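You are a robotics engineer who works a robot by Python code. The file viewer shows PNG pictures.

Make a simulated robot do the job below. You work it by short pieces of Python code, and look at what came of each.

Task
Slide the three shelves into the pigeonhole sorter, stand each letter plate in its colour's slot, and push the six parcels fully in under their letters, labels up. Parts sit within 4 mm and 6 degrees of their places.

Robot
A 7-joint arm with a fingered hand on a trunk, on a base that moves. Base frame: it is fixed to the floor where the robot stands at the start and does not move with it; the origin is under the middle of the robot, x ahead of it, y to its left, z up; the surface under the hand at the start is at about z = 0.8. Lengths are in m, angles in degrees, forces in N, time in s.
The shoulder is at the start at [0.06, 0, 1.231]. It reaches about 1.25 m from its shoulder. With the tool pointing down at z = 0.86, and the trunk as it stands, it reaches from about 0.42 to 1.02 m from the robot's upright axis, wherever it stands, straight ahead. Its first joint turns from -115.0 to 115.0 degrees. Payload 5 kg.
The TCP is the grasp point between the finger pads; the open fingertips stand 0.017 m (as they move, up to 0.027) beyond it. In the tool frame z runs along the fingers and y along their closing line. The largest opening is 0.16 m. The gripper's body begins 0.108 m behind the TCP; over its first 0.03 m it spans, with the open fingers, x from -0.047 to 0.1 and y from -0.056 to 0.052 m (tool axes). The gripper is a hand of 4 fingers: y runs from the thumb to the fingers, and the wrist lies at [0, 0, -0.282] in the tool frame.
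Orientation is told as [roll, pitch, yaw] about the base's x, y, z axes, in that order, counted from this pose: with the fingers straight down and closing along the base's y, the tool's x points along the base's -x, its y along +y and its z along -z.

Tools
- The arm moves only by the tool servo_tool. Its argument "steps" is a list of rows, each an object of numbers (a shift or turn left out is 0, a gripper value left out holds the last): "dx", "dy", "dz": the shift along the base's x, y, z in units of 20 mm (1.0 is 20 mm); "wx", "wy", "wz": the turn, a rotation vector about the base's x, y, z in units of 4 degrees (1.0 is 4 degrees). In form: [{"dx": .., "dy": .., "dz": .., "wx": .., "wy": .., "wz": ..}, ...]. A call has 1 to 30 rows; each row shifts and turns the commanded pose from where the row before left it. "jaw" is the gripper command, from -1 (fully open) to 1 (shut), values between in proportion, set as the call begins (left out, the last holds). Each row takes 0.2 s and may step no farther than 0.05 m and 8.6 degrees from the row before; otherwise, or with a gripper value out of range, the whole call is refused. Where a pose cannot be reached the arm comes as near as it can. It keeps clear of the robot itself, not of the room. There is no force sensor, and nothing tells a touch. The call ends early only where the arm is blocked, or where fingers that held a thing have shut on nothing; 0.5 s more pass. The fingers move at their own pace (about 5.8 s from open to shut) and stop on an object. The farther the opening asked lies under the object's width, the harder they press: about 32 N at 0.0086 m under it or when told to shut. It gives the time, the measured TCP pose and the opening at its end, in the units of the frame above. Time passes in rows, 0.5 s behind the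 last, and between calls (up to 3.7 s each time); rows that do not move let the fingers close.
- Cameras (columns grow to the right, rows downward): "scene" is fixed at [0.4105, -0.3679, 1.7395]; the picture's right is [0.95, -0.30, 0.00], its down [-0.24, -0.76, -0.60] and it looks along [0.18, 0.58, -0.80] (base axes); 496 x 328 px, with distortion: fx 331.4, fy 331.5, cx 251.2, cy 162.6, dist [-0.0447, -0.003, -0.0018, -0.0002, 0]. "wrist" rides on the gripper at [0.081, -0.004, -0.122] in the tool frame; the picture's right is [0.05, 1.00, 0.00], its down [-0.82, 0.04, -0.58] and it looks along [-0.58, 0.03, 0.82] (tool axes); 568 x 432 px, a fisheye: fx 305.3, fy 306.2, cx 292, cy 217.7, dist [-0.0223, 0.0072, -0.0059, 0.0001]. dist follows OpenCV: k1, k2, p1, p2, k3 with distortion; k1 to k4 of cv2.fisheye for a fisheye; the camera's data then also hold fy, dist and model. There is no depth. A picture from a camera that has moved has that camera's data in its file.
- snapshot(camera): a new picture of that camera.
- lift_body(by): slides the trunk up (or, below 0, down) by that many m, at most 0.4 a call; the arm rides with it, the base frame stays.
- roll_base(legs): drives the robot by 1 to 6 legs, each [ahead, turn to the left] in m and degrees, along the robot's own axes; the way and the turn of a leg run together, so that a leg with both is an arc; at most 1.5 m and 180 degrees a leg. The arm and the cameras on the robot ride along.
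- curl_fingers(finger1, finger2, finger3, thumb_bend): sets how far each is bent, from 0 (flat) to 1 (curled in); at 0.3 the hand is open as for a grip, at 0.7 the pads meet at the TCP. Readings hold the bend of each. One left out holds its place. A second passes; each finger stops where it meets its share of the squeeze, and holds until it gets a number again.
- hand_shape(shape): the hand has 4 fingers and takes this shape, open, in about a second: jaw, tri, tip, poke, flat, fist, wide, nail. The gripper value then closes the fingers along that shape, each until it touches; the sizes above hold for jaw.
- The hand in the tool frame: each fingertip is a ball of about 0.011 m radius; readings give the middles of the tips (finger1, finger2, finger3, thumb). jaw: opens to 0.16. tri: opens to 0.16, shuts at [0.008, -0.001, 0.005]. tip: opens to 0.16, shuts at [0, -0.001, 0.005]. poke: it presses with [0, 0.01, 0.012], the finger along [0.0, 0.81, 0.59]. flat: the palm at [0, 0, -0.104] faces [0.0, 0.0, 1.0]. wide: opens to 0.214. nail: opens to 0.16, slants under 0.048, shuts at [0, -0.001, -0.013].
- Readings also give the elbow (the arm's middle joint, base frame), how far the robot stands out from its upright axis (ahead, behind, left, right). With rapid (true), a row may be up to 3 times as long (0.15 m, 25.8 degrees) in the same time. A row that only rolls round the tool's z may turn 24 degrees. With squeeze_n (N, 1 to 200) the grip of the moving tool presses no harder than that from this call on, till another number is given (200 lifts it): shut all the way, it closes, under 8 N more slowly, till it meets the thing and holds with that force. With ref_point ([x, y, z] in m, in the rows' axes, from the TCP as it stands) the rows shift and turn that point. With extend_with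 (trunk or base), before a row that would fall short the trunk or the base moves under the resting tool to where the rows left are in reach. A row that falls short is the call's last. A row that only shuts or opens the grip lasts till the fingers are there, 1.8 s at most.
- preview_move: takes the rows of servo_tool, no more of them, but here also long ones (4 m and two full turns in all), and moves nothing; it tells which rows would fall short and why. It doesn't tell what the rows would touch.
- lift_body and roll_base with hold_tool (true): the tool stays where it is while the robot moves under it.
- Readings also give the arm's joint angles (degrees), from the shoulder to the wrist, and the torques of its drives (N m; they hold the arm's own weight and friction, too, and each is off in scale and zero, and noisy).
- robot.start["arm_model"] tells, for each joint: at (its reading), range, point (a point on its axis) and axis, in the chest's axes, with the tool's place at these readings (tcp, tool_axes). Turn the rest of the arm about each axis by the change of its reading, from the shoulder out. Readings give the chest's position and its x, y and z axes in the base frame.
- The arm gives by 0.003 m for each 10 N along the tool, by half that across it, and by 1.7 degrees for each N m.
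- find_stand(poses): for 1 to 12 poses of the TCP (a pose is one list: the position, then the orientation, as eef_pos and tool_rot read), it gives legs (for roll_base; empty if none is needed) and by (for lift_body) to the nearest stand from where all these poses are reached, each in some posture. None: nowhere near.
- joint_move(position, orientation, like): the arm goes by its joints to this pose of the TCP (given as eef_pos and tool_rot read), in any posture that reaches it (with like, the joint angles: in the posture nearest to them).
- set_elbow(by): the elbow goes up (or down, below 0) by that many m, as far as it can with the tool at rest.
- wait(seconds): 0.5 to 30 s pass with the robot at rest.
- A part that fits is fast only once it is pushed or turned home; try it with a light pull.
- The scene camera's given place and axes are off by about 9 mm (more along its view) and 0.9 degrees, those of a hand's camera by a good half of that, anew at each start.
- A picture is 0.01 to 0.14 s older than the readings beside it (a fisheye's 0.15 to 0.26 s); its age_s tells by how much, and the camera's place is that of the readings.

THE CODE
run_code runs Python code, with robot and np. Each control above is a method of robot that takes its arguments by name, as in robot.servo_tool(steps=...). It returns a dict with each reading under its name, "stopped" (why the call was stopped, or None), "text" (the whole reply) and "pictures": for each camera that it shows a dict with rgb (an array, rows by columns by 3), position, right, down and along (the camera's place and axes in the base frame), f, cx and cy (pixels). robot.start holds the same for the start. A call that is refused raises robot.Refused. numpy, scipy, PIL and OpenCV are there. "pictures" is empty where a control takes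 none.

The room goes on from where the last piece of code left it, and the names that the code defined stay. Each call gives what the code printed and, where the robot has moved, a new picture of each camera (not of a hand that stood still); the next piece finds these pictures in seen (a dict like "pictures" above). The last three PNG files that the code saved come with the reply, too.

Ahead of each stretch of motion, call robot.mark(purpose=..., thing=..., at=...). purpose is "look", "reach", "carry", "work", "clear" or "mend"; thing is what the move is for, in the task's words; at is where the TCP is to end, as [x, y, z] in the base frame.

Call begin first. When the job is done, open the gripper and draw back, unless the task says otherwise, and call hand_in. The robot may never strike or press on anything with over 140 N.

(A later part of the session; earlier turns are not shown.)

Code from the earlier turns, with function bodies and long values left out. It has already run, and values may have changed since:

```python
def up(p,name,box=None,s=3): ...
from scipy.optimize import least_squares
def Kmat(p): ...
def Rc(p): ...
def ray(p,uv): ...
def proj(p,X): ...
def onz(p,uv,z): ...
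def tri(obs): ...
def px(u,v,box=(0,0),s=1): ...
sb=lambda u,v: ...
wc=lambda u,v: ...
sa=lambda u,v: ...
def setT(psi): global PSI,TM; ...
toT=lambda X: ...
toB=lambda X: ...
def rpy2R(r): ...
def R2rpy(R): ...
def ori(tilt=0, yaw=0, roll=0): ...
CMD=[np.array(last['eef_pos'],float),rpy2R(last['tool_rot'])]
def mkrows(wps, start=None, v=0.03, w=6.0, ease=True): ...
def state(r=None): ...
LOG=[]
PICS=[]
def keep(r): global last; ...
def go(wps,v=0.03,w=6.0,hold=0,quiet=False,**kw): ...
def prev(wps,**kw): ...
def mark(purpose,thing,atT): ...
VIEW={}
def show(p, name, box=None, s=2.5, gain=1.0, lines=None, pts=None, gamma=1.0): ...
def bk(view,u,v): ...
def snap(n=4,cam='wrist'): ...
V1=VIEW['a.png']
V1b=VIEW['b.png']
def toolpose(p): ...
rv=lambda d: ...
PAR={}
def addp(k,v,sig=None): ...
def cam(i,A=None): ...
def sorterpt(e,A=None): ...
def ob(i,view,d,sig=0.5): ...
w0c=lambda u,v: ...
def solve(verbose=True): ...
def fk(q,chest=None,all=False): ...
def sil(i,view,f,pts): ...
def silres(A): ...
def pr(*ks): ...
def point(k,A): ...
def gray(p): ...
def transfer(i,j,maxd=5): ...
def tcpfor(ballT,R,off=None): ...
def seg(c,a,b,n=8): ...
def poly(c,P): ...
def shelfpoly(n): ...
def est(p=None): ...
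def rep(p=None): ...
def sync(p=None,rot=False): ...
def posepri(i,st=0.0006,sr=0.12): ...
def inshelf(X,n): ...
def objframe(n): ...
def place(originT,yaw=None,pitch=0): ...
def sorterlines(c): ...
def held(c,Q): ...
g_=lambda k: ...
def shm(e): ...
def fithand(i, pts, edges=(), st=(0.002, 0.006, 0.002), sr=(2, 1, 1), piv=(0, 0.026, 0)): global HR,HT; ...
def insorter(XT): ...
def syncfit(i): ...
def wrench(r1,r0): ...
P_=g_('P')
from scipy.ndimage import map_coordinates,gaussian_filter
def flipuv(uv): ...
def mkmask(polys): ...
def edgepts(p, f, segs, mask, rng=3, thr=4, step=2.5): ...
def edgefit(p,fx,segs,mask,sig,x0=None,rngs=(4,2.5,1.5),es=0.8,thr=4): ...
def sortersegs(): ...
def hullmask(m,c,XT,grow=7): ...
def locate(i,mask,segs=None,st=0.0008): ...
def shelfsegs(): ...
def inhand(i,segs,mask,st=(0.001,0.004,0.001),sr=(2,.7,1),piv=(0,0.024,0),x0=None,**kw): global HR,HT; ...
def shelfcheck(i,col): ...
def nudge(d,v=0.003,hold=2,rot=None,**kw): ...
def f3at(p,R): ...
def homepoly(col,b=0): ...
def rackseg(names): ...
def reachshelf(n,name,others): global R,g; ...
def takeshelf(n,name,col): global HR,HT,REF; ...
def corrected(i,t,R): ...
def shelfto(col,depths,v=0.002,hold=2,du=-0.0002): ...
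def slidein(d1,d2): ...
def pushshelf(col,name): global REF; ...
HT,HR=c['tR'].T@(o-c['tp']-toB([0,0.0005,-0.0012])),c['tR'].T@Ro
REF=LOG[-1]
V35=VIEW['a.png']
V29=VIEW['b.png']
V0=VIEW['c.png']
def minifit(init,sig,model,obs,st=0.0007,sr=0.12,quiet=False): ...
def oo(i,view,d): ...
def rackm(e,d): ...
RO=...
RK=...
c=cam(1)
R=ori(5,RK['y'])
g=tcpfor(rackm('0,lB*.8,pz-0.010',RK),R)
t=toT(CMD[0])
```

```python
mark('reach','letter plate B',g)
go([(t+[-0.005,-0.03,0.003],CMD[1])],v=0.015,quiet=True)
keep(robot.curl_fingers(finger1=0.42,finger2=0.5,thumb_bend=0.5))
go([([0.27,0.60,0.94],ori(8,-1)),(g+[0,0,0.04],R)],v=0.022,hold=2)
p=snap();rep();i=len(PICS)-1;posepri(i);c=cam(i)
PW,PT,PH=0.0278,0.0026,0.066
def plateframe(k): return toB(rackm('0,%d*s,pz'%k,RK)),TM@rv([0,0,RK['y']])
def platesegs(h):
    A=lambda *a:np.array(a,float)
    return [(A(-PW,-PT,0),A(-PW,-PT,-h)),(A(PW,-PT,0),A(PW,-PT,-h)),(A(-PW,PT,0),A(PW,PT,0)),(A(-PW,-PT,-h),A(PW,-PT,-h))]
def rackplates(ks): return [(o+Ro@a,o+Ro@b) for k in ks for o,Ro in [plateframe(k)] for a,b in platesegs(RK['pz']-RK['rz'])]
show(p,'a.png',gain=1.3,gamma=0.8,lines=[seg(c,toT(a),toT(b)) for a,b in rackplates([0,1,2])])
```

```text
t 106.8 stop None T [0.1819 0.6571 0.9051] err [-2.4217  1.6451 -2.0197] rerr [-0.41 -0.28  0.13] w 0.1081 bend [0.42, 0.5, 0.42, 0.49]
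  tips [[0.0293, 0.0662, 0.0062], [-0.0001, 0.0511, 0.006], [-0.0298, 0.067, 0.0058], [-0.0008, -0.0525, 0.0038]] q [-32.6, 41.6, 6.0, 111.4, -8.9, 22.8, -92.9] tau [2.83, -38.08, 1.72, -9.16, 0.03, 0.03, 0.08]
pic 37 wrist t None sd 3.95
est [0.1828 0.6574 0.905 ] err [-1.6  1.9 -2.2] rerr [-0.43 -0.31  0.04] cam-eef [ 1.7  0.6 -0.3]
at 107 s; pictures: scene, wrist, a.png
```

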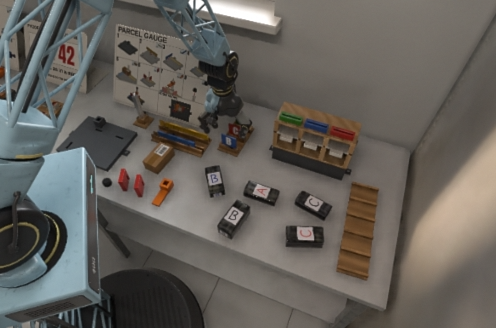

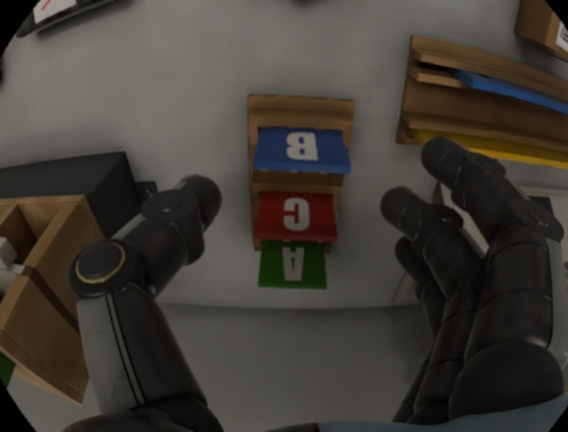

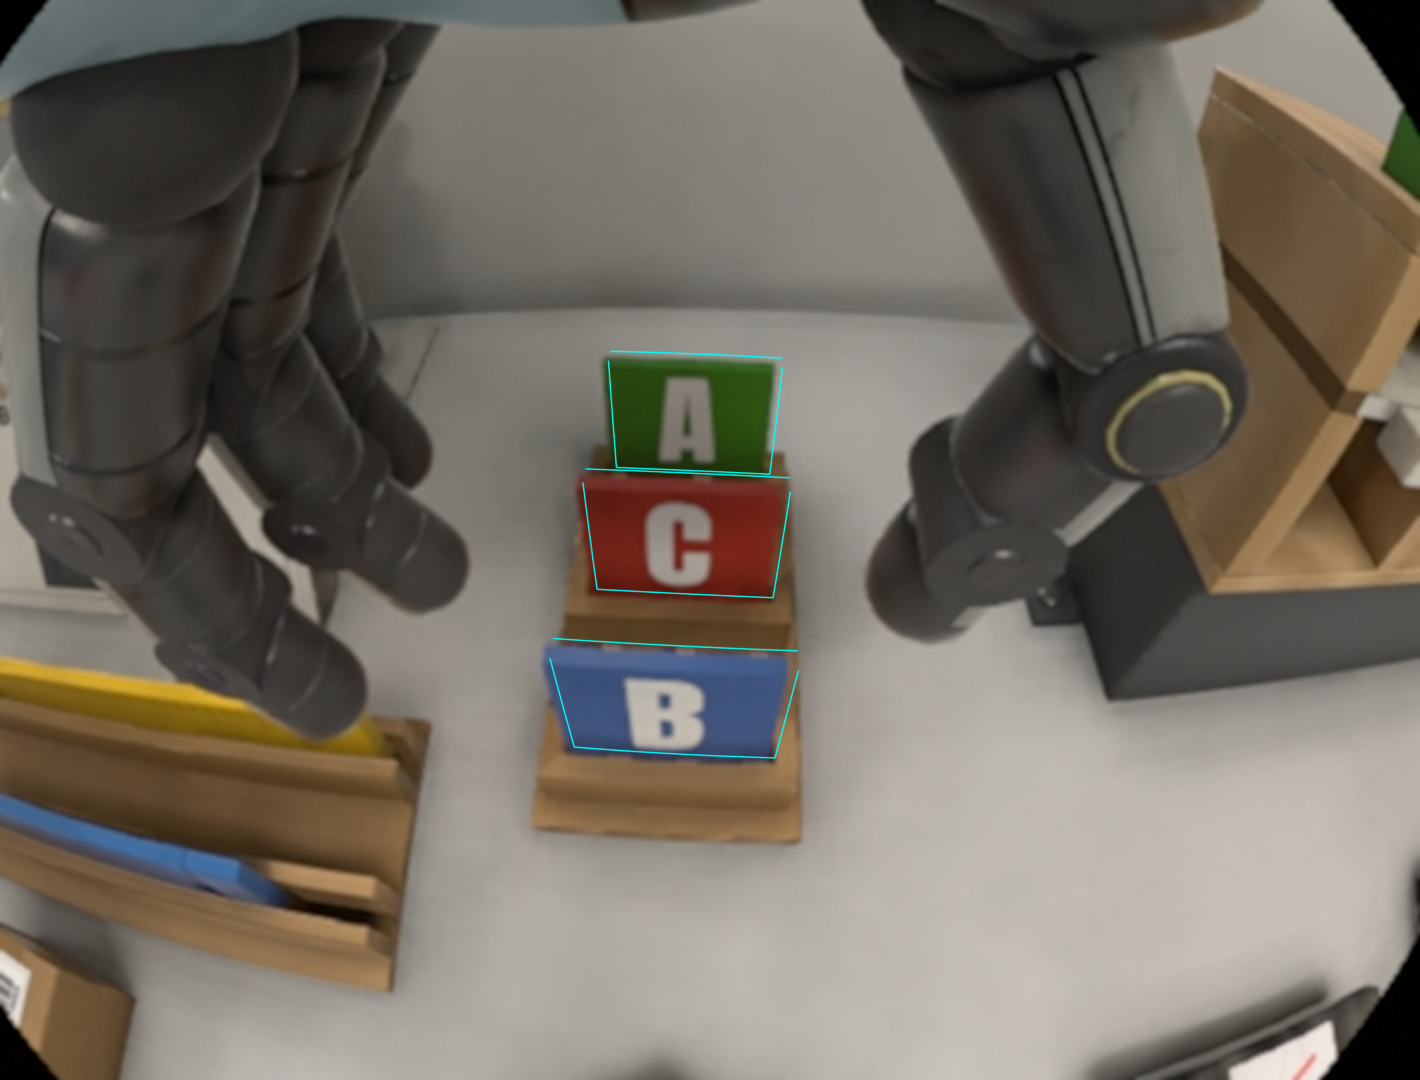

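```python
MASK2=mkmask([[(0,0),(450,0),(410,100),(350,190),(380,340),(440,440),(480,560),(440,625),(375,690),(320,750),(160,690),(0,520)],[(860,0),(1420,0),(1260,400),(1080,580),(930,650),(860,580),(900,450),(1010,330),(900,90)]])
def rackvis(k):
    S=rackplates([k])
    for j in range(k+1,3): S+=rackplates([j])[:3]
    return S
locate(i,MASK2,rackvis(0),st=0.002);c=cam(i)
def inplate(X,k): o,Ro=plateframe(k);return Ro.T@(X-o)
tt,RR=corrected(i,g,R);print(tt)
go([(tt+[0,0,0.02],RR),(tt,RR)],v=0.008,hold=2)
p=snap();rep();i=len(PICS)-1;locate(i,MASK2,rackvis(0),st=0.002);c=cam(i)
for t in ([0.0,0.039,0.0063],[0.0,-0.04,0.0044]): print(inplate(c['tp']+c['tR']@np.array(t),0))
show(p,'a.png',(130,90,420,330),5,gain=1.3,gamma=0.8,lines=[seg(c,toT(a),toT(b)) for a,b in rackvis(0)])
```

```text
locate 37 n 216 mad 0.3 d [2.  0.7 0.9] [ 0.24 -0.17 -0.07] err [ 0.4  2.6 -1.2]
[0.184  0.6528 0.8684]
t 108.5 stop None T [0.1841 0.6523 0.8689] err [ 0.1607 -0.5359  0.5408] rerr [-0.55 -0.56  0.1 ] w 0.1081 bend [0.42, 0.5, 0.42, 0.49]
  tips [[0.0293, 0.0662, 0.0062], [-0.0001, 0.0511, 0.006], [-0.0298, 0.067, 0.0058], [-0.0008, -0.0525, 0.0038]] q [-33.0, 45.0, 5.4, 111.6, -9.7, 19.2, -92.1] tau [2.62, -38.58, 1.68, -8.79, 0.14, 0.06, 0.08]
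pic 38 wrist t None sd 2.85
est [0.1841 0.6526 0.8688] err [ 0.1 -0.2  0.4] rerr [-0.58 -0.5   0.03] cam-eef [-0.1  0.6 -0.2]
locate 38 n 249 mad 0.3 d [0.4 1.  0.2] [ 0.19 -0.19 -0.05] err [0.5 0.8 0.6]
[-0.0391 -0.0017 -0.0096]
[ 0.0399 -0.0018 -0.0073]
at 109 s; pictures: scene, wrist, a.png
```

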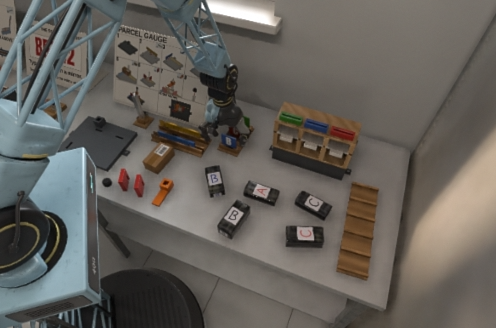

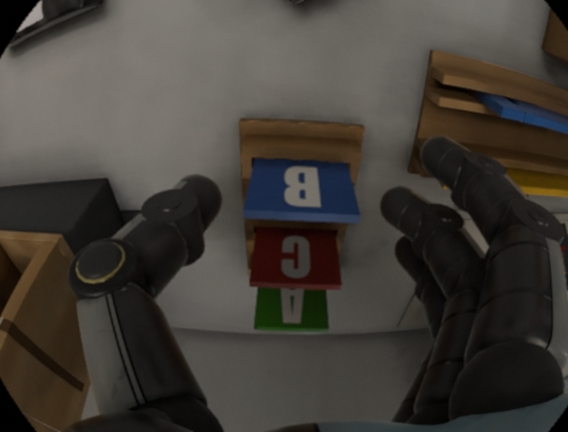

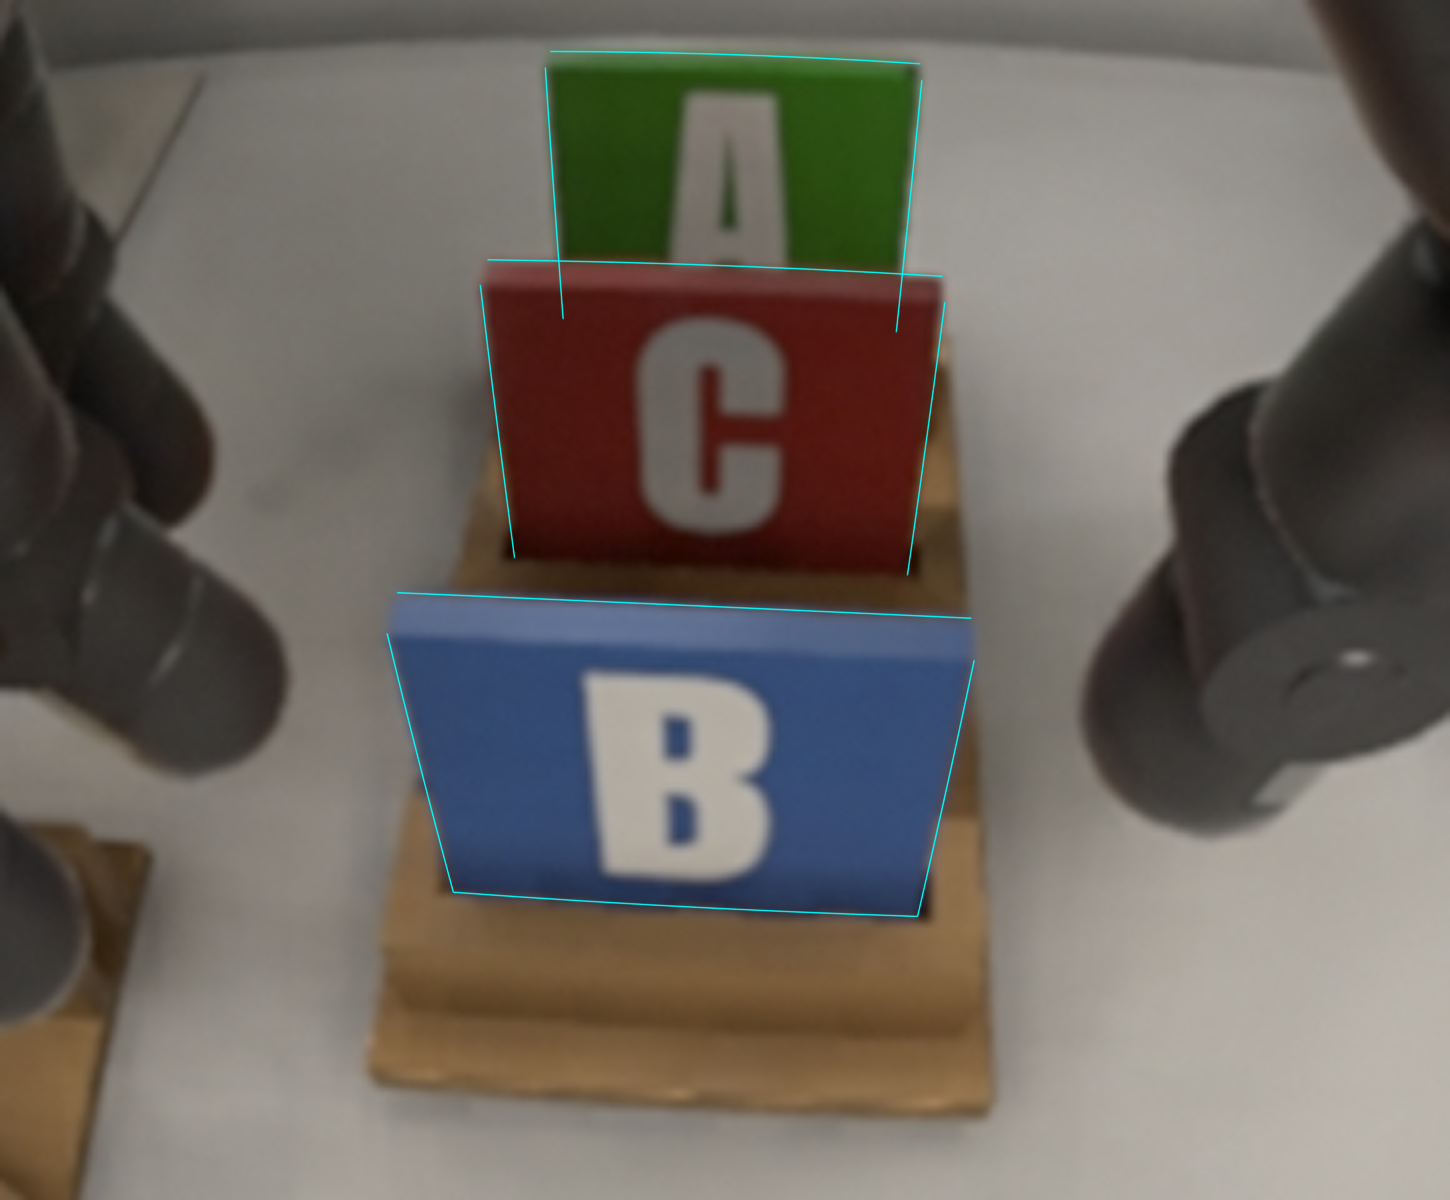

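```python
def takeplate(k,name,d=None):
    global HT,HR,REF
    i=len(PICS)-1;c=cam(i);d=np.zeros(3) if d is None else np.array(d)/1000
    if np.abs(d).max()>0: go([(toT(CMD[0])+d,CMD[1])],quiet=True)
    keep(robot.curl_fingers(finger2=0.597,thumb_bend=0.573));state();REF=LOG[-1]
    o,Ro=plateframe(k);HT,HR=c['tR'].T@(o-c['tp']-toB(d)),c['tR'].T@Ro
    t=toT(CMD[0]);col={0:0,1:1,2:-1}[k]
    mark('carry',name,sorterpt((col*P_,0.0177,1.056)))
    go([(t+[0,0,0.002],CMD[1]),(t+[0,0,0.035],CMD[1])],v=0.007)
    print(wrench(LOG[-1],REF))
    p=snap();i=len(PICS)-1;posepri(i);c=cam(i)
    show(p,'a.png',(130,130,420,370),5,gain=1.3,gamma=0.8,lines=[seg(c,*held(c,[a,b])) for a,b in platesegs(PH)])
takeplate(0,'letter plate B',[0,1.7,-1.2])
```

```text
t 110.3 stop None T [0.1837 0.6553 0.8675] err [-0.2744  0.7858  0.3408] rerr [-0.55 -0.66  0.09] w 0.0946 bend [0.42, 0.58, 0.42, 0.56]
  tips [[0.0293, 0.0662, 0.0062], [0.0001, 0.0351, 0.0072], [-0.0298, 0.067, 0.0058], [0.0001, -0.0394, 0.0045]] q [-33.0, 45.3, 5.4, 111.2, -9.7, 19.3, -92.1] tau [2.95, -37.47, 1.61, -8.56, 0.19, 0.21, 0.02]
t 112.0 stop None T [0.184  0.6552 0.9013] err [ 0.0713  0.6833 -0.8592] rerr [-0.55 -0.66  0.09] w 0.0947 bend [0.42, 0.58, 0.42, 0.57]
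  tips [[0.0293, 0.0662, 0.0062], [0.0001, 0.0351, 0.0072], [-0.0298, 0.067, 0.0058], [0.0001, -0.0394, 0.0045]] q [-32.3, 41.9, 6.3, 111.9, -9.7, 22.1, -92.1] tau [2.24, -36.54, 3.05, -9.19, 0.25, 0.24, 0.06]
[-1.4  0.3 -0.3]
pic 39 wrist t None sd 2.73
at 112 s; pictures: scene, wrist, a.png
```

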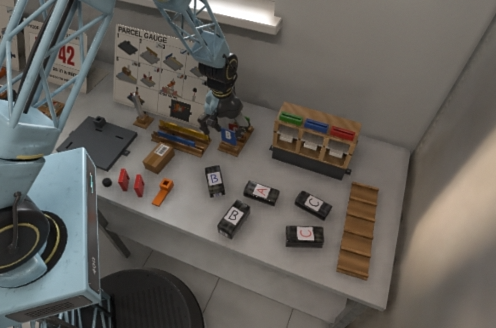

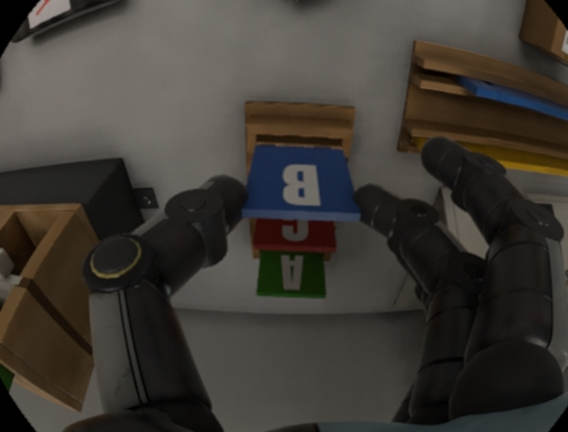

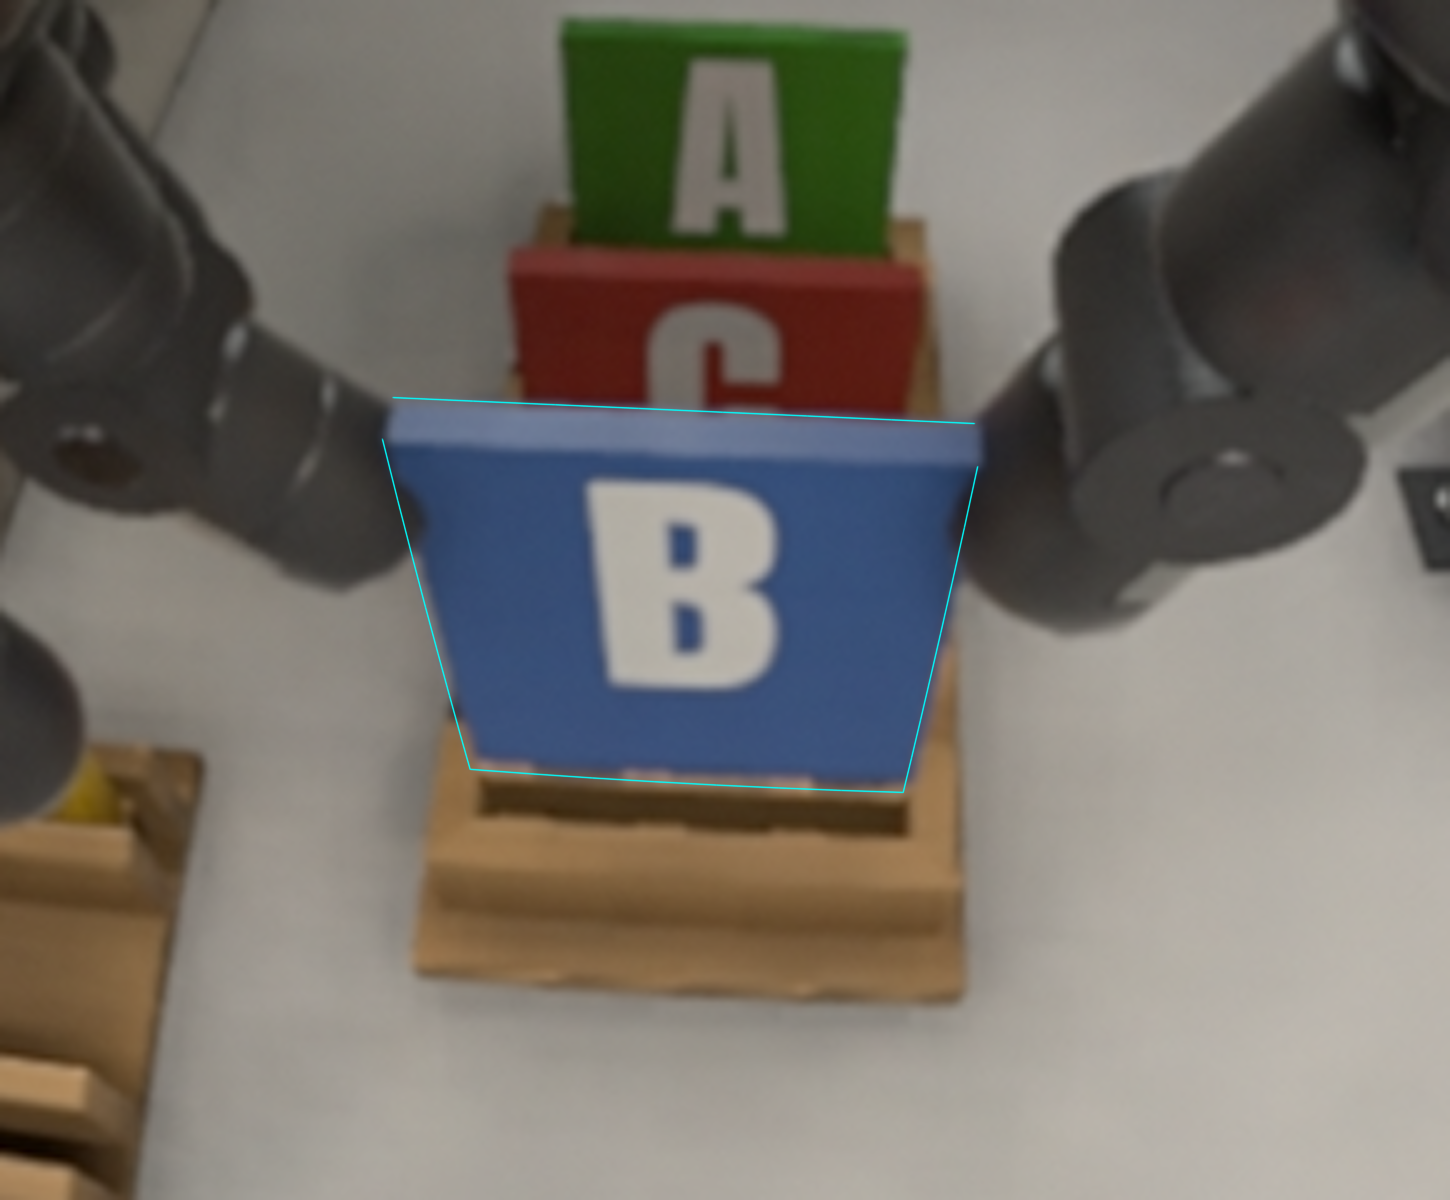

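```python
MASK3=mkmask([[(0,0),(450,0),(410,100),(350,190),(400,330),(450,470),(520,520),(550,600),(490,630),(375,690),(320,750),(160,690),(0,520)],[(860,0),(1420,0),(1260,400),(1030,580),(870,650),(790,590),(820,520),(850,440),(1000,330),(900,90)]])
i=39;inhand(i,platesegs(0.058)[:3],MASK3,st=(.001,.002,.001),sr=(0.4,1,1),piv=(0,0,-.01))
c=cam(i);f=lambda Q:proj(c,toB(held(c,Q)))
E=edgepts(PICS[i],f,platesegs(0.0625)[3:],None,3);off=np.median([(e[1]-f(e[0])[0])@e[2] for e in E]);dpx=(f([0,-PT,-0.0635])[0]-f([0,-PT,-0.0625])[0])@E[0][2]
HE=0.0625+0.001*off/dpx;print('HE',HE)
HB=(g_('h0')+g_('h1'))/2;HZ=g_('hz');print(HB,HZ)
def topsegs(cols=(-1,0,1)):
    P,W,hw,h0,h1,zo=[g_(k) for k in ('P','W','hw','h0','h1','zo')];S=[]
    for k in cols:
        l,r=k*P-hw,k*P+hw
        S+=[((l,h0,zo),(r,h0,zo)),((l,h0,HZ),(r,h0,HZ)),((l,h1,HZ),(r,h1,HZ)),((l,h0,zo),(l,h0,HZ)),((r,h0,zo),(r,h0,HZ)),((l,h0,HZ),(l,h1,HZ)),((r,h0,HZ),(r,h1,HZ))]
    for k in (-1,0,1): S+=[(((k-.5)*P+.007,0,g_('zc')),((k+.5)*P-.007,0,g_('zc')))]
    S+=[((-W,g_('D'),zo),(W,g_('D'),zo)),((-W,0,zo),(-W,g_('D'),zo)),((W,0,zo),(W,g_('D'),zo))]
    n=g_('ins');S+=[((-W+n,n,g_('zt')),(W-n,n,g_('zt'))),((-W,0,g_('zp')),(W,0,g_('zp')))]
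    return [(toB(sorterpt(a)),toB(sorterpt(b))) for a,b in S]
PLB=np.array([[a,b,z] for a in(-PW,PW) for b in (-PT,PT) for z in (0,-0.063)])
def platecheck(i,col):
    inhand(i,platesegs(HE),MASK3,st=(.0007,.002,.0005),sr=(1.5,.7,.7),piv=(0,0,-.01));c=cam(i);locate(i,hullmask(MASK3,c,held(c,PLB),5),topsegs());c=cam(i)
    d=insorter(held(c,[[-PW,0,-PH],[PW,0,-PH],[-PW,0,0],[PW,0,0]]))-[col*g_('P'),HB,HZ];print((d*1000).round(1));print('foot',(d[:2].mean(0)*1000).round(1),'top',(d[2:].mean(0)*1000).round(1))
    show(PICS[i],'a.png',(120,160,420,380),4.5,gain=1.3,gamma=0.8,lines=[seg(c,*held(c,[a,b])) for a,b in platesegs(HE)]+[seg(c,toT(a),toT(b)) for a,b in topsegs()])
    show(PICS[i],'b.png',(190,245,345,335),9,gain=1.4,gamma=0.8)
def carryplate(col,gap=0.012):
    global REF
    t,R=place(sorterpt((col*P_,HB,HZ+PH+gap)));s=toT(CMD[0])
    CMD[1]=est()[1]
    go([([s[0]+0.02,s[1],0.99],CMD[1]),([0.24,(s[1]+t[1])/2,1.075],R),([0.30,t[1]-0.005,t[2]+0.022],R),(t+[-0.02,0,0.016],R),(t+[0,0,0.007],R),(t,R)],v=0.026,hold=3)
    snap();rep();REF=LOG[-1];platecheck(len(PICS)-1,col)
carryplate(0)
```

```text
inhand n 72 mad 0.14 [-0.3 -0.6  0.3] [ 0.05 -0.31  0.31] sd [0.3 0.3 0.4] [0.38 0.44 0.48]
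HE 0.06391175091136082
0.018324106519674557 1.0128672918844683
t 116.3 stop None T [0.4661 0.6911 1.0865] err [ 1.1854 -0.6384 -0.2754] rerr [-0.09  0.35 -0.1 ] w 0.0947 bend [0.42, 0.58, 0.42, 0.57]
  tips [[0.0293, 0.0662, 0.0062], [0.0001, 0.0351, 0.0072], [-0.0298, 0.067, 0.0058], [0.0001, -0.0394, 0.0045]] q [-9.3, 39.9, 10.8, 84.5, -5.0, 52.5, -119.9] tau [2.02, -42.22, 3.03, -14.6, 0.16, 0.2, 0.16]
pic 40 wrist t None sd 1.93
est [0.4661 0.6907 1.0868] err [ 1.2 -1.   0. ] rerr [-0.08  0.38 -0.07] cam-eef [ 0.  -0.8  0.6]
inhand n 101 mad 0.17 [-0.1  0.1  0.7] [-2.2  -0.11 -0.07] sd [0.3 0.2 0.4] [0.21 0.49 0.4 ]
locate 40 n 509 mad 0.72 d [-0.   1.1  1.1] [-0.27  0.16 -0.01] err [1.2 0.1 1.1]
[[-26.9  -2.3  12.5]
 [ 28.7  -2.5  12.3]
 [-26.7   0.7  78.5]
 [ 28.9   0.5  78.3]]
foot [ 0.9 -2.4 12.4] top [ 1.1  0.6 78.4]
at 116 s; pictures: scene, wrist, a.png, b.png
```

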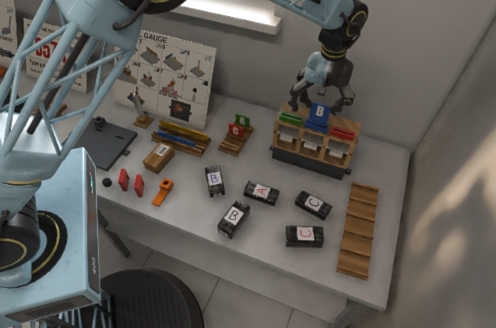

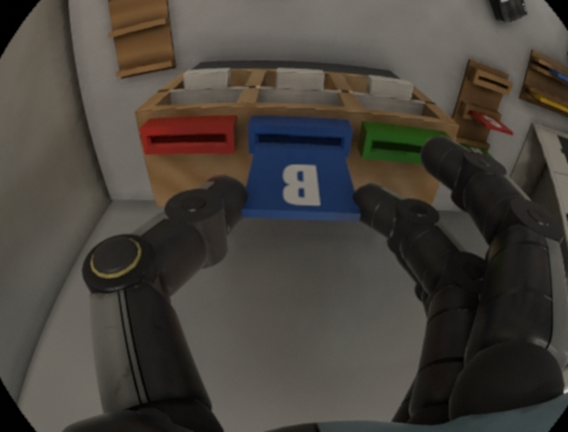

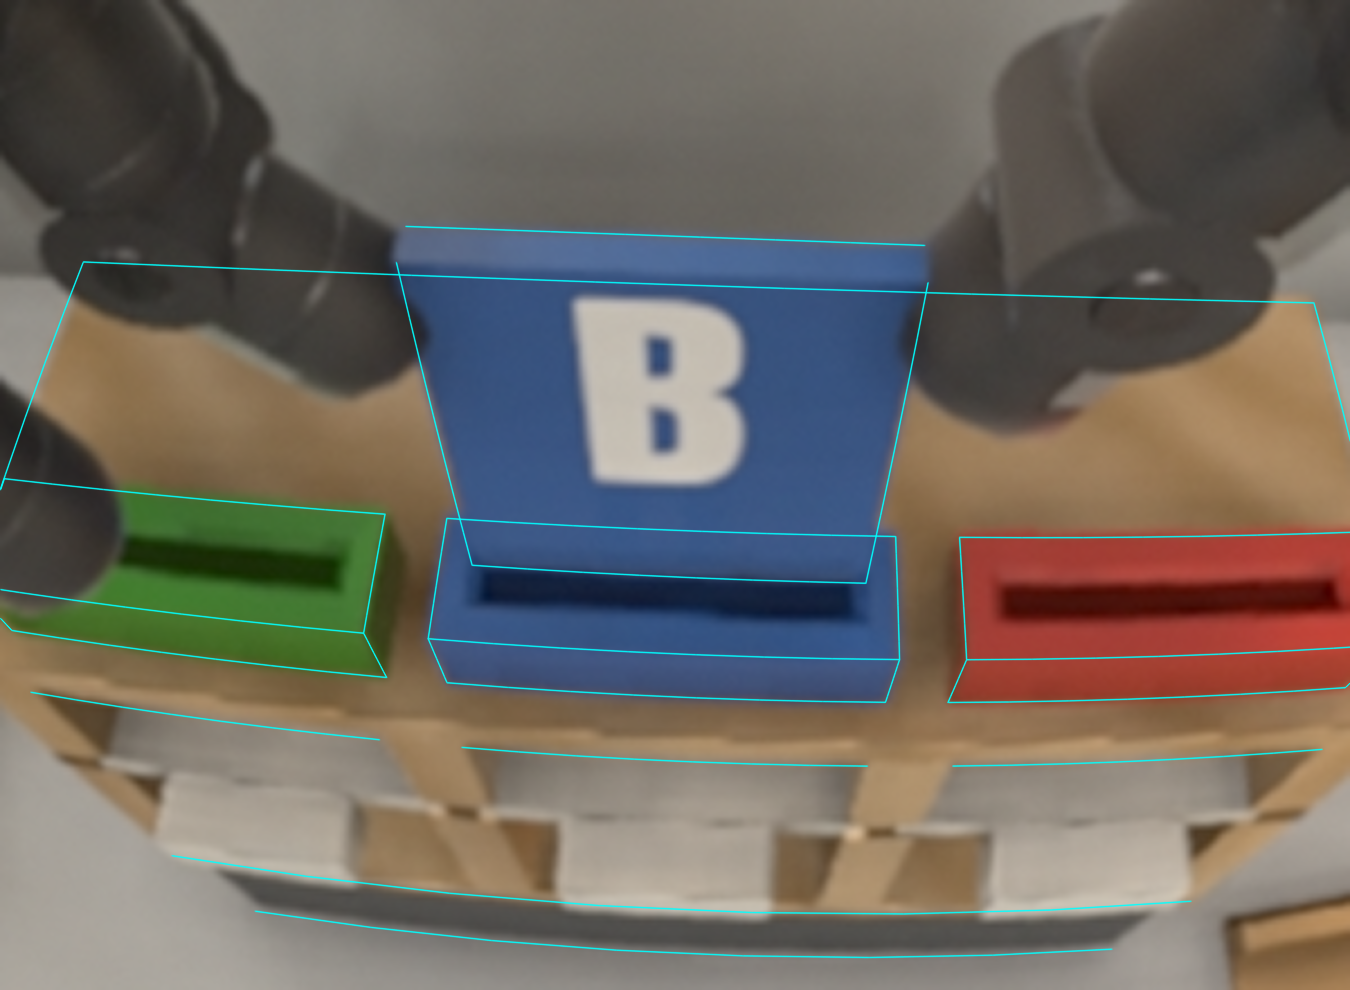

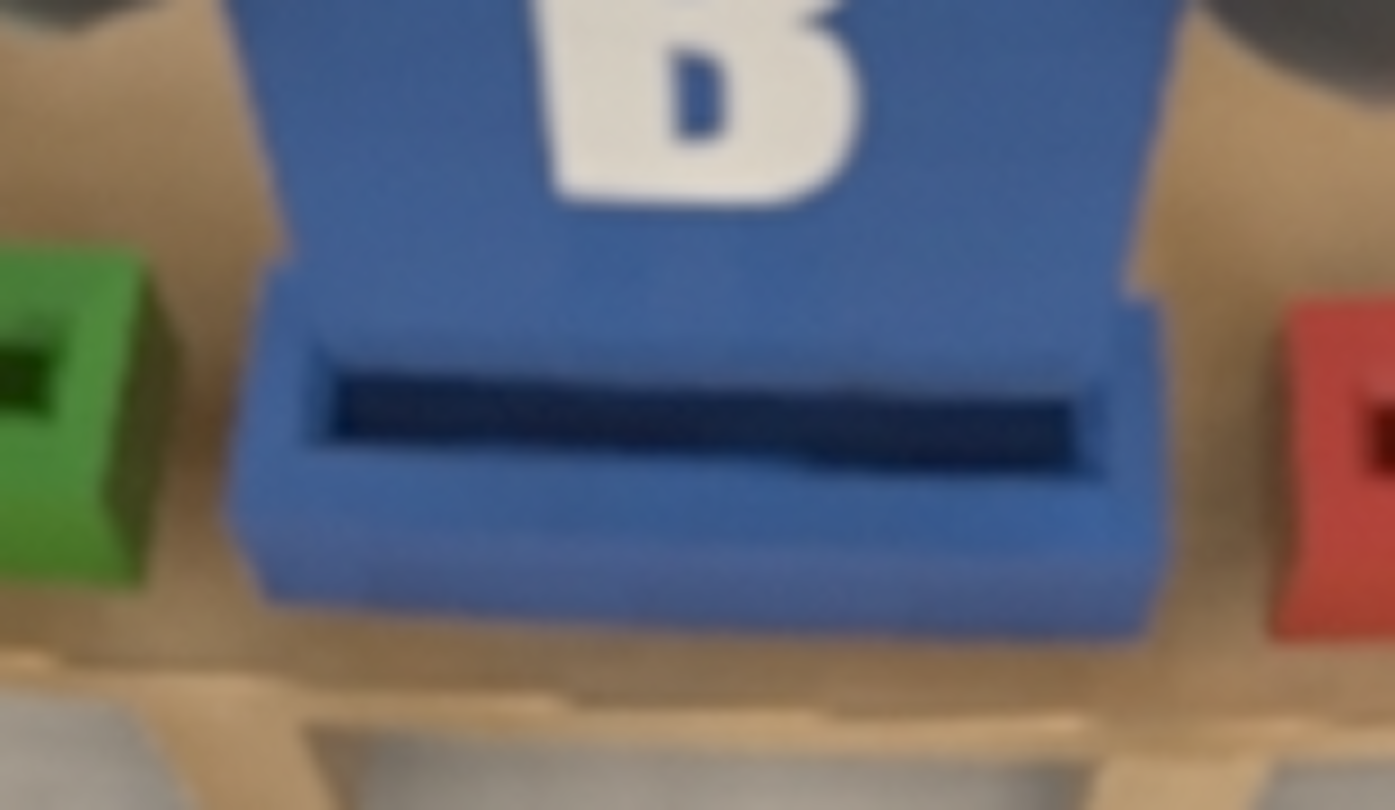

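```python
def white(p): return gaussian_filter(np.asarray(p['rgb'],float).min(2),0.8)
def lettertpl(i,k):
    a,z=np.meshgrid(np.arange(-.014,.0141,.0005),np.arange(-.046,-.0019,.0007));Q=np.c_[a.ravel(),-PT*np.ones(a.size),z.ravel()]
    o,Ro=plateframe(k);U=proj(cam(i),o+Q@Ro.T);v=map_coordinates(white(PICS[i]),[U[:,1],U[:,0]],order=1);return Q,(v-v.mean())/v.std()
def trackplate(i):
    global HT,HR
    Q,tv=TPL;c=cam(i);im=white(PICS[i]);piv=np.array([0,0,-.01]);sig=np.array([.0006,.002,.0005,2,1,1]);T0,R0_=H0
    def pose(x):
        R=R0_@rv(x[3:]);return T0+x[:3]+R0_@piv-R@piv,R
    def fx(x,Q):
        t,R=pose(x);return proj(c,c['tp']+(t+Q@R.T)@c['tR'].T)
    def ph(y):
        U=fx(y*sig,Q);v=map_coordinates(im,[U[:,1],U[:,0]],order=1);return ((v-v.mean())/v.std()-tv)
    y=least_squares(lambda y:np.r_[ph(y)*3,y],np.zeros(6),diff_step=None).x
    E=edgepts(PICS[i],lambda q:fx(y*sig,np.array(q)),platesegs(0.052)[:3],MASK3,2);q,U,N=[np.array([e[k] for e in E]) for k in range(3)]
    y=least_squares(lambda y:np.r_[ph(y)*3,((fx(y*sig,q)-U)*N).sum(1)/1.5,y],y).x;x=y*sig
    print('plate',(x[:3]*1000).round(1),x[3:].round(2),'res',ph(y).std().round(3));HT,HR=pose(x)
def platecheck(i,col):
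    trackplate(i);c=cam(i);S=topsegs()[:24];locate(i,hullmask(MASK3,c,held(c,PLB),5),S,st=0.0015);c=cam(i)
    d=insorter(held(c,[[-PW,0,-PH],[PW,0,-PH],[-PW,0,0],[PW,0,0]]))-[col*g_('P'),HB,HZ];print((d*1000).round(1));print('foot',(d[:2].mean(0)*1000).round(1),'top',(d[2:].mean(0)*1000).round(1))
    sl=sum([poly(c,[sorterpt((k*P_+a,HB+b,HZ-0.0025)) for a,b in [(-.0285,-.003),(.0285,-.003),(.0285,.003),(-.0285,.003)]]) for k in (-1,0,1)],[])
    show(PICS[i],'a.png',(120,190,440,350),4.5,gain=1.3,gamma=0.8,lines=[seg(c,*held(c,[a,b])) for a,b in platesegs(HE)]+[seg(c,toT(a),toT(b)) for a,b in S]+sl)
c=cam(38);o,Ro=plateframe(0);H0=(c['tR'].T@(o-c['tp']-toB([0,.0017,-.0012])),c['tR'].T@Ro);TPL=lettertpl(38,0)
trackplate(39);platecheck(40,0)
```

```text
plate [-0.3 -0.5  0.7] [-0.81 -0.54  0.45] res 0.093
plate [-0.3 -0.5  0.7] [-0.91 -0.55  0.38] res 0.102
locate 40 n 305 mad 0.58 d [0.1 0.8 0.3] [0.04 0.06 0.01] err [ 1.3 -0.2  0.4]
[[-26.9  -1.2  12. ]
 [ 28.7  -1.2  11.8]
 [-26.7   0.   78. ]
 [ 28.9   0.   77.8]]
foot [ 0.9 -1.2 11.9] top [ 1.1  0.  77.9]
at 116 s; pictures: a.png
```

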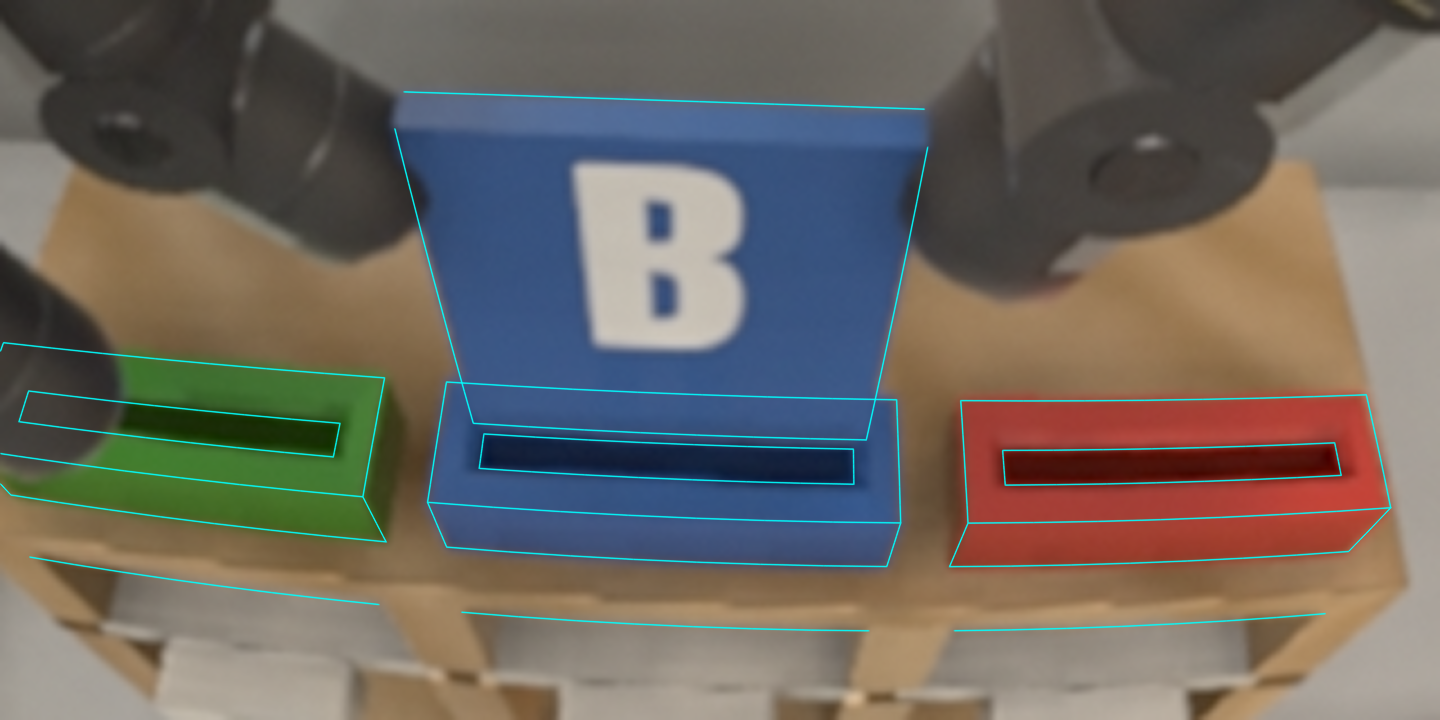

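```python
def plateto(col,hs,i,v=0.003,hold=0):
    go([corrected(i,*place(sorterpt((col*P_,HB,HZ+PH+h)))) for h in hs],v=v,hold=hold)
    F=wrench(LOG[-1],REF);print('force',F);return F
F=plateto(0,[0.006,-0.006],40,hold=2)
snap();rep();platecheck(len(PICS)-1,0)
```

```text
t 118.5 stop None T [0.4638 0.6911 1.0687] err [-0.0268 -0.6672 -0.1522] rerr [-0.03  0.55  0.02] w 0.0947 bend [0.42, 0.58, 0.42, 0.57]
  tips [[0.0293, 0.0662, 0.0062], [0.0001, 0.0351, 0.0072], [-0.0298, 0.067, 0.0058], [0.0001, -0.0394, 0.0045]] q [-8.9, 40.6, 11.1, 86.0, -5.0, 49.4, -120.1] tau [2.37, -40.94, 3.44, -14.8, 0.34, 0.11, 0.06]
force [-0.2  0.7 -1. ]
pic 41 wrist t None sd 2.19
est [0.4643 0.6914 1.0688] err [ 0.5 -0.4 -0.1] rerr [-0.02  0.56 -0.01] cam-eef [1.1 0.6 0.2]
plate [-0.1 -0.5  0.4] [-2.64 -0.6   0.13] res 0.086
locate 41 n 357 mad 0.51 d [0.4 1.  0.7] [-0.02  0.03  0.01] err [1.  0.6 0.6]
[[-28.2  -0.9  -5.4]
 [ 27.4  -1.1  -5.4]
 [-28.1   1.   60.6]
 [ 27.5   0.8  60.5]]
foot [-0.4 -1.  -5.4] top [-0.3  0.9 60.6]
at 119 s; pictures: scene, wrist, a.png
```

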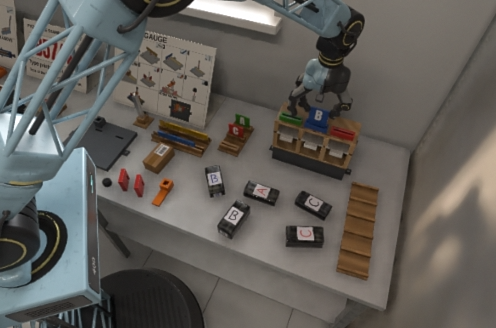

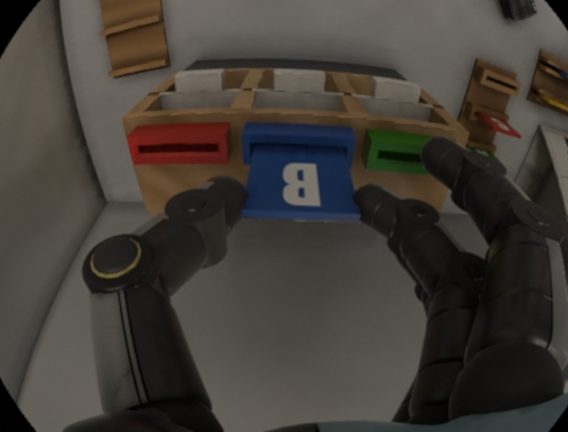

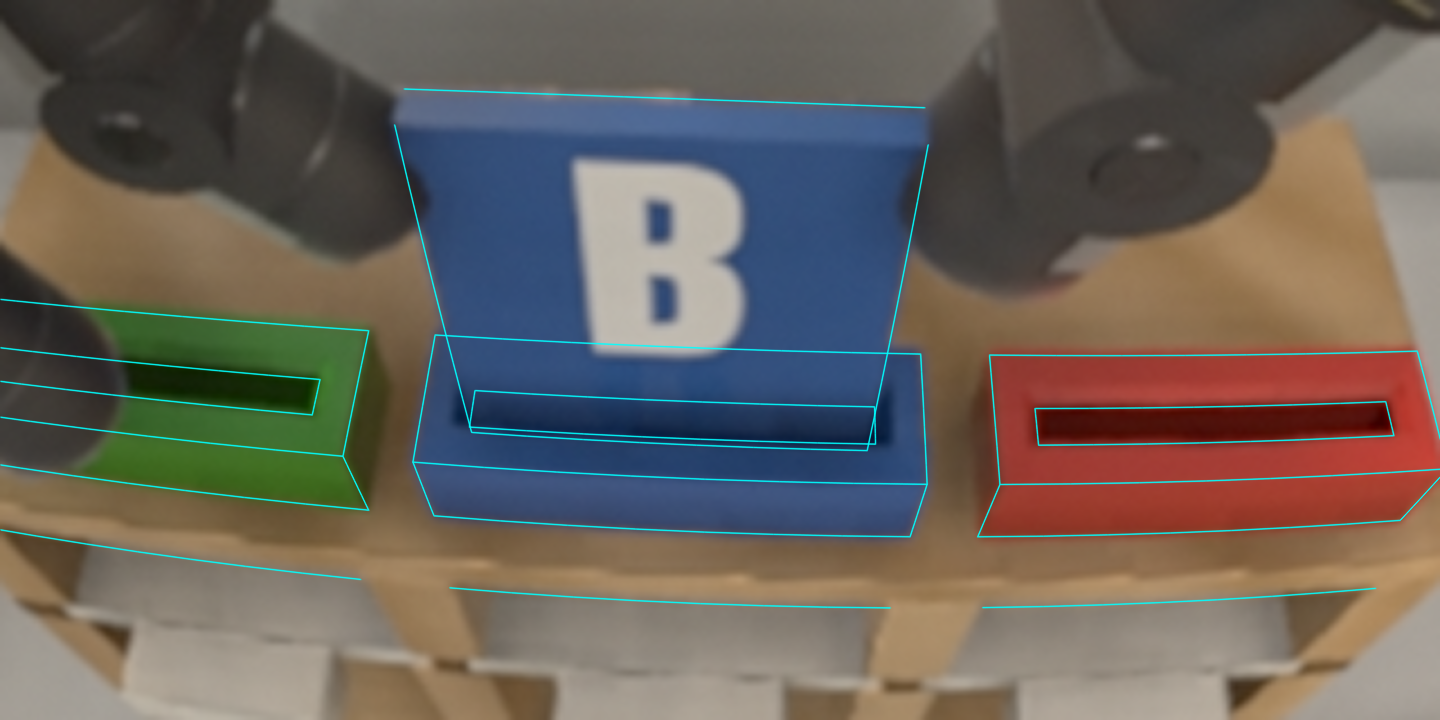

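```python
t=toT(CMD[0]);REF=LOG[-1]
go([(t+[0,-0.0018,-0.003],CMD[1]),(t+[0,-0.0018,-0.011],CMD[1])],v=0.003);F=wrench(LOG[-1],REF);print(F)
if F[2]>-4:
    nudge([0,0,-4],v=0.002,hold=1)
snap();rep();platecheck(len(PICS)-1,0)
```

```text
t 119.9 stop None T [0.4648 0.6899 1.0572] err [ 0.9974 -0.0965 -0.6522] rerr [-0.13  0.45  0.01] w 0.0946 bend [0.42, 0.58, 0.42, 0.57]
  tips [[0.0293, 0.0662, 0.0062], [0.0001, 0.0351, 0.0072], [-0.0298, 0.067, 0.0058], [0.0001, -0.0394, 0.0045]] q [-9.6, 41.0, 10.0, 86.6, -4.2, 48.2, -120.8] tau [1.7, -40.83, 3.36, -14.25, 0.56, 0.33, 0.03]
[-1.  -0.3 -0.1]
t 121.2 stop None T [0.4631 0.6907 1.0537] err [-0.7054  0.6975 -0.1522] rerr [0.07 0.45 0.01] w 0.0961 bend [0.42, 0.59, 0.42, 0.57]
  tips [[0.0293, 0.0662, 0.0062], [0.0, 0.0325, 0.0062], [-0.0298, 0.067, 0.0058], [-0.0002, -0.0399, 0.0056]] q [-9.6, 41.2, 10.1, 86.7, -4.2, 47.9, -120.7] tau [2.93, -41.35, 3.67, -13.87, 0.25, 0.19, 0.05]
force [-0.  -0.5 -0.3]
pic 42 wrist t None sd 3.12
est [0.4641 0.6904 1.0533] err [ 0.3  0.4 -0.6] rerr [ 0.05  0.49 -0.03] cam-eef [ 2.  -0.6 -0.8]
plate [-0.6 -2.3 -2.8] [-0.92 -0.66  0.32] res 0.061
locate 42 n 299 mad 0.51 d [-0.2  0.5  1.4] [ 0.01  0.05 -0.06] err [0.1 0.9 0.9]
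[[-27.1  -0.7 -17. ]
 [ 28.5  -0.7 -16.9]
 [-27.2  -0.8  49. ]
 [ 28.4  -0.9  49.1]]
foot [  0.7  -0.7 -16.9] top [ 0.6 -0.8 49.1]
at 121 s; pictures: scene, wrist, a.png
```

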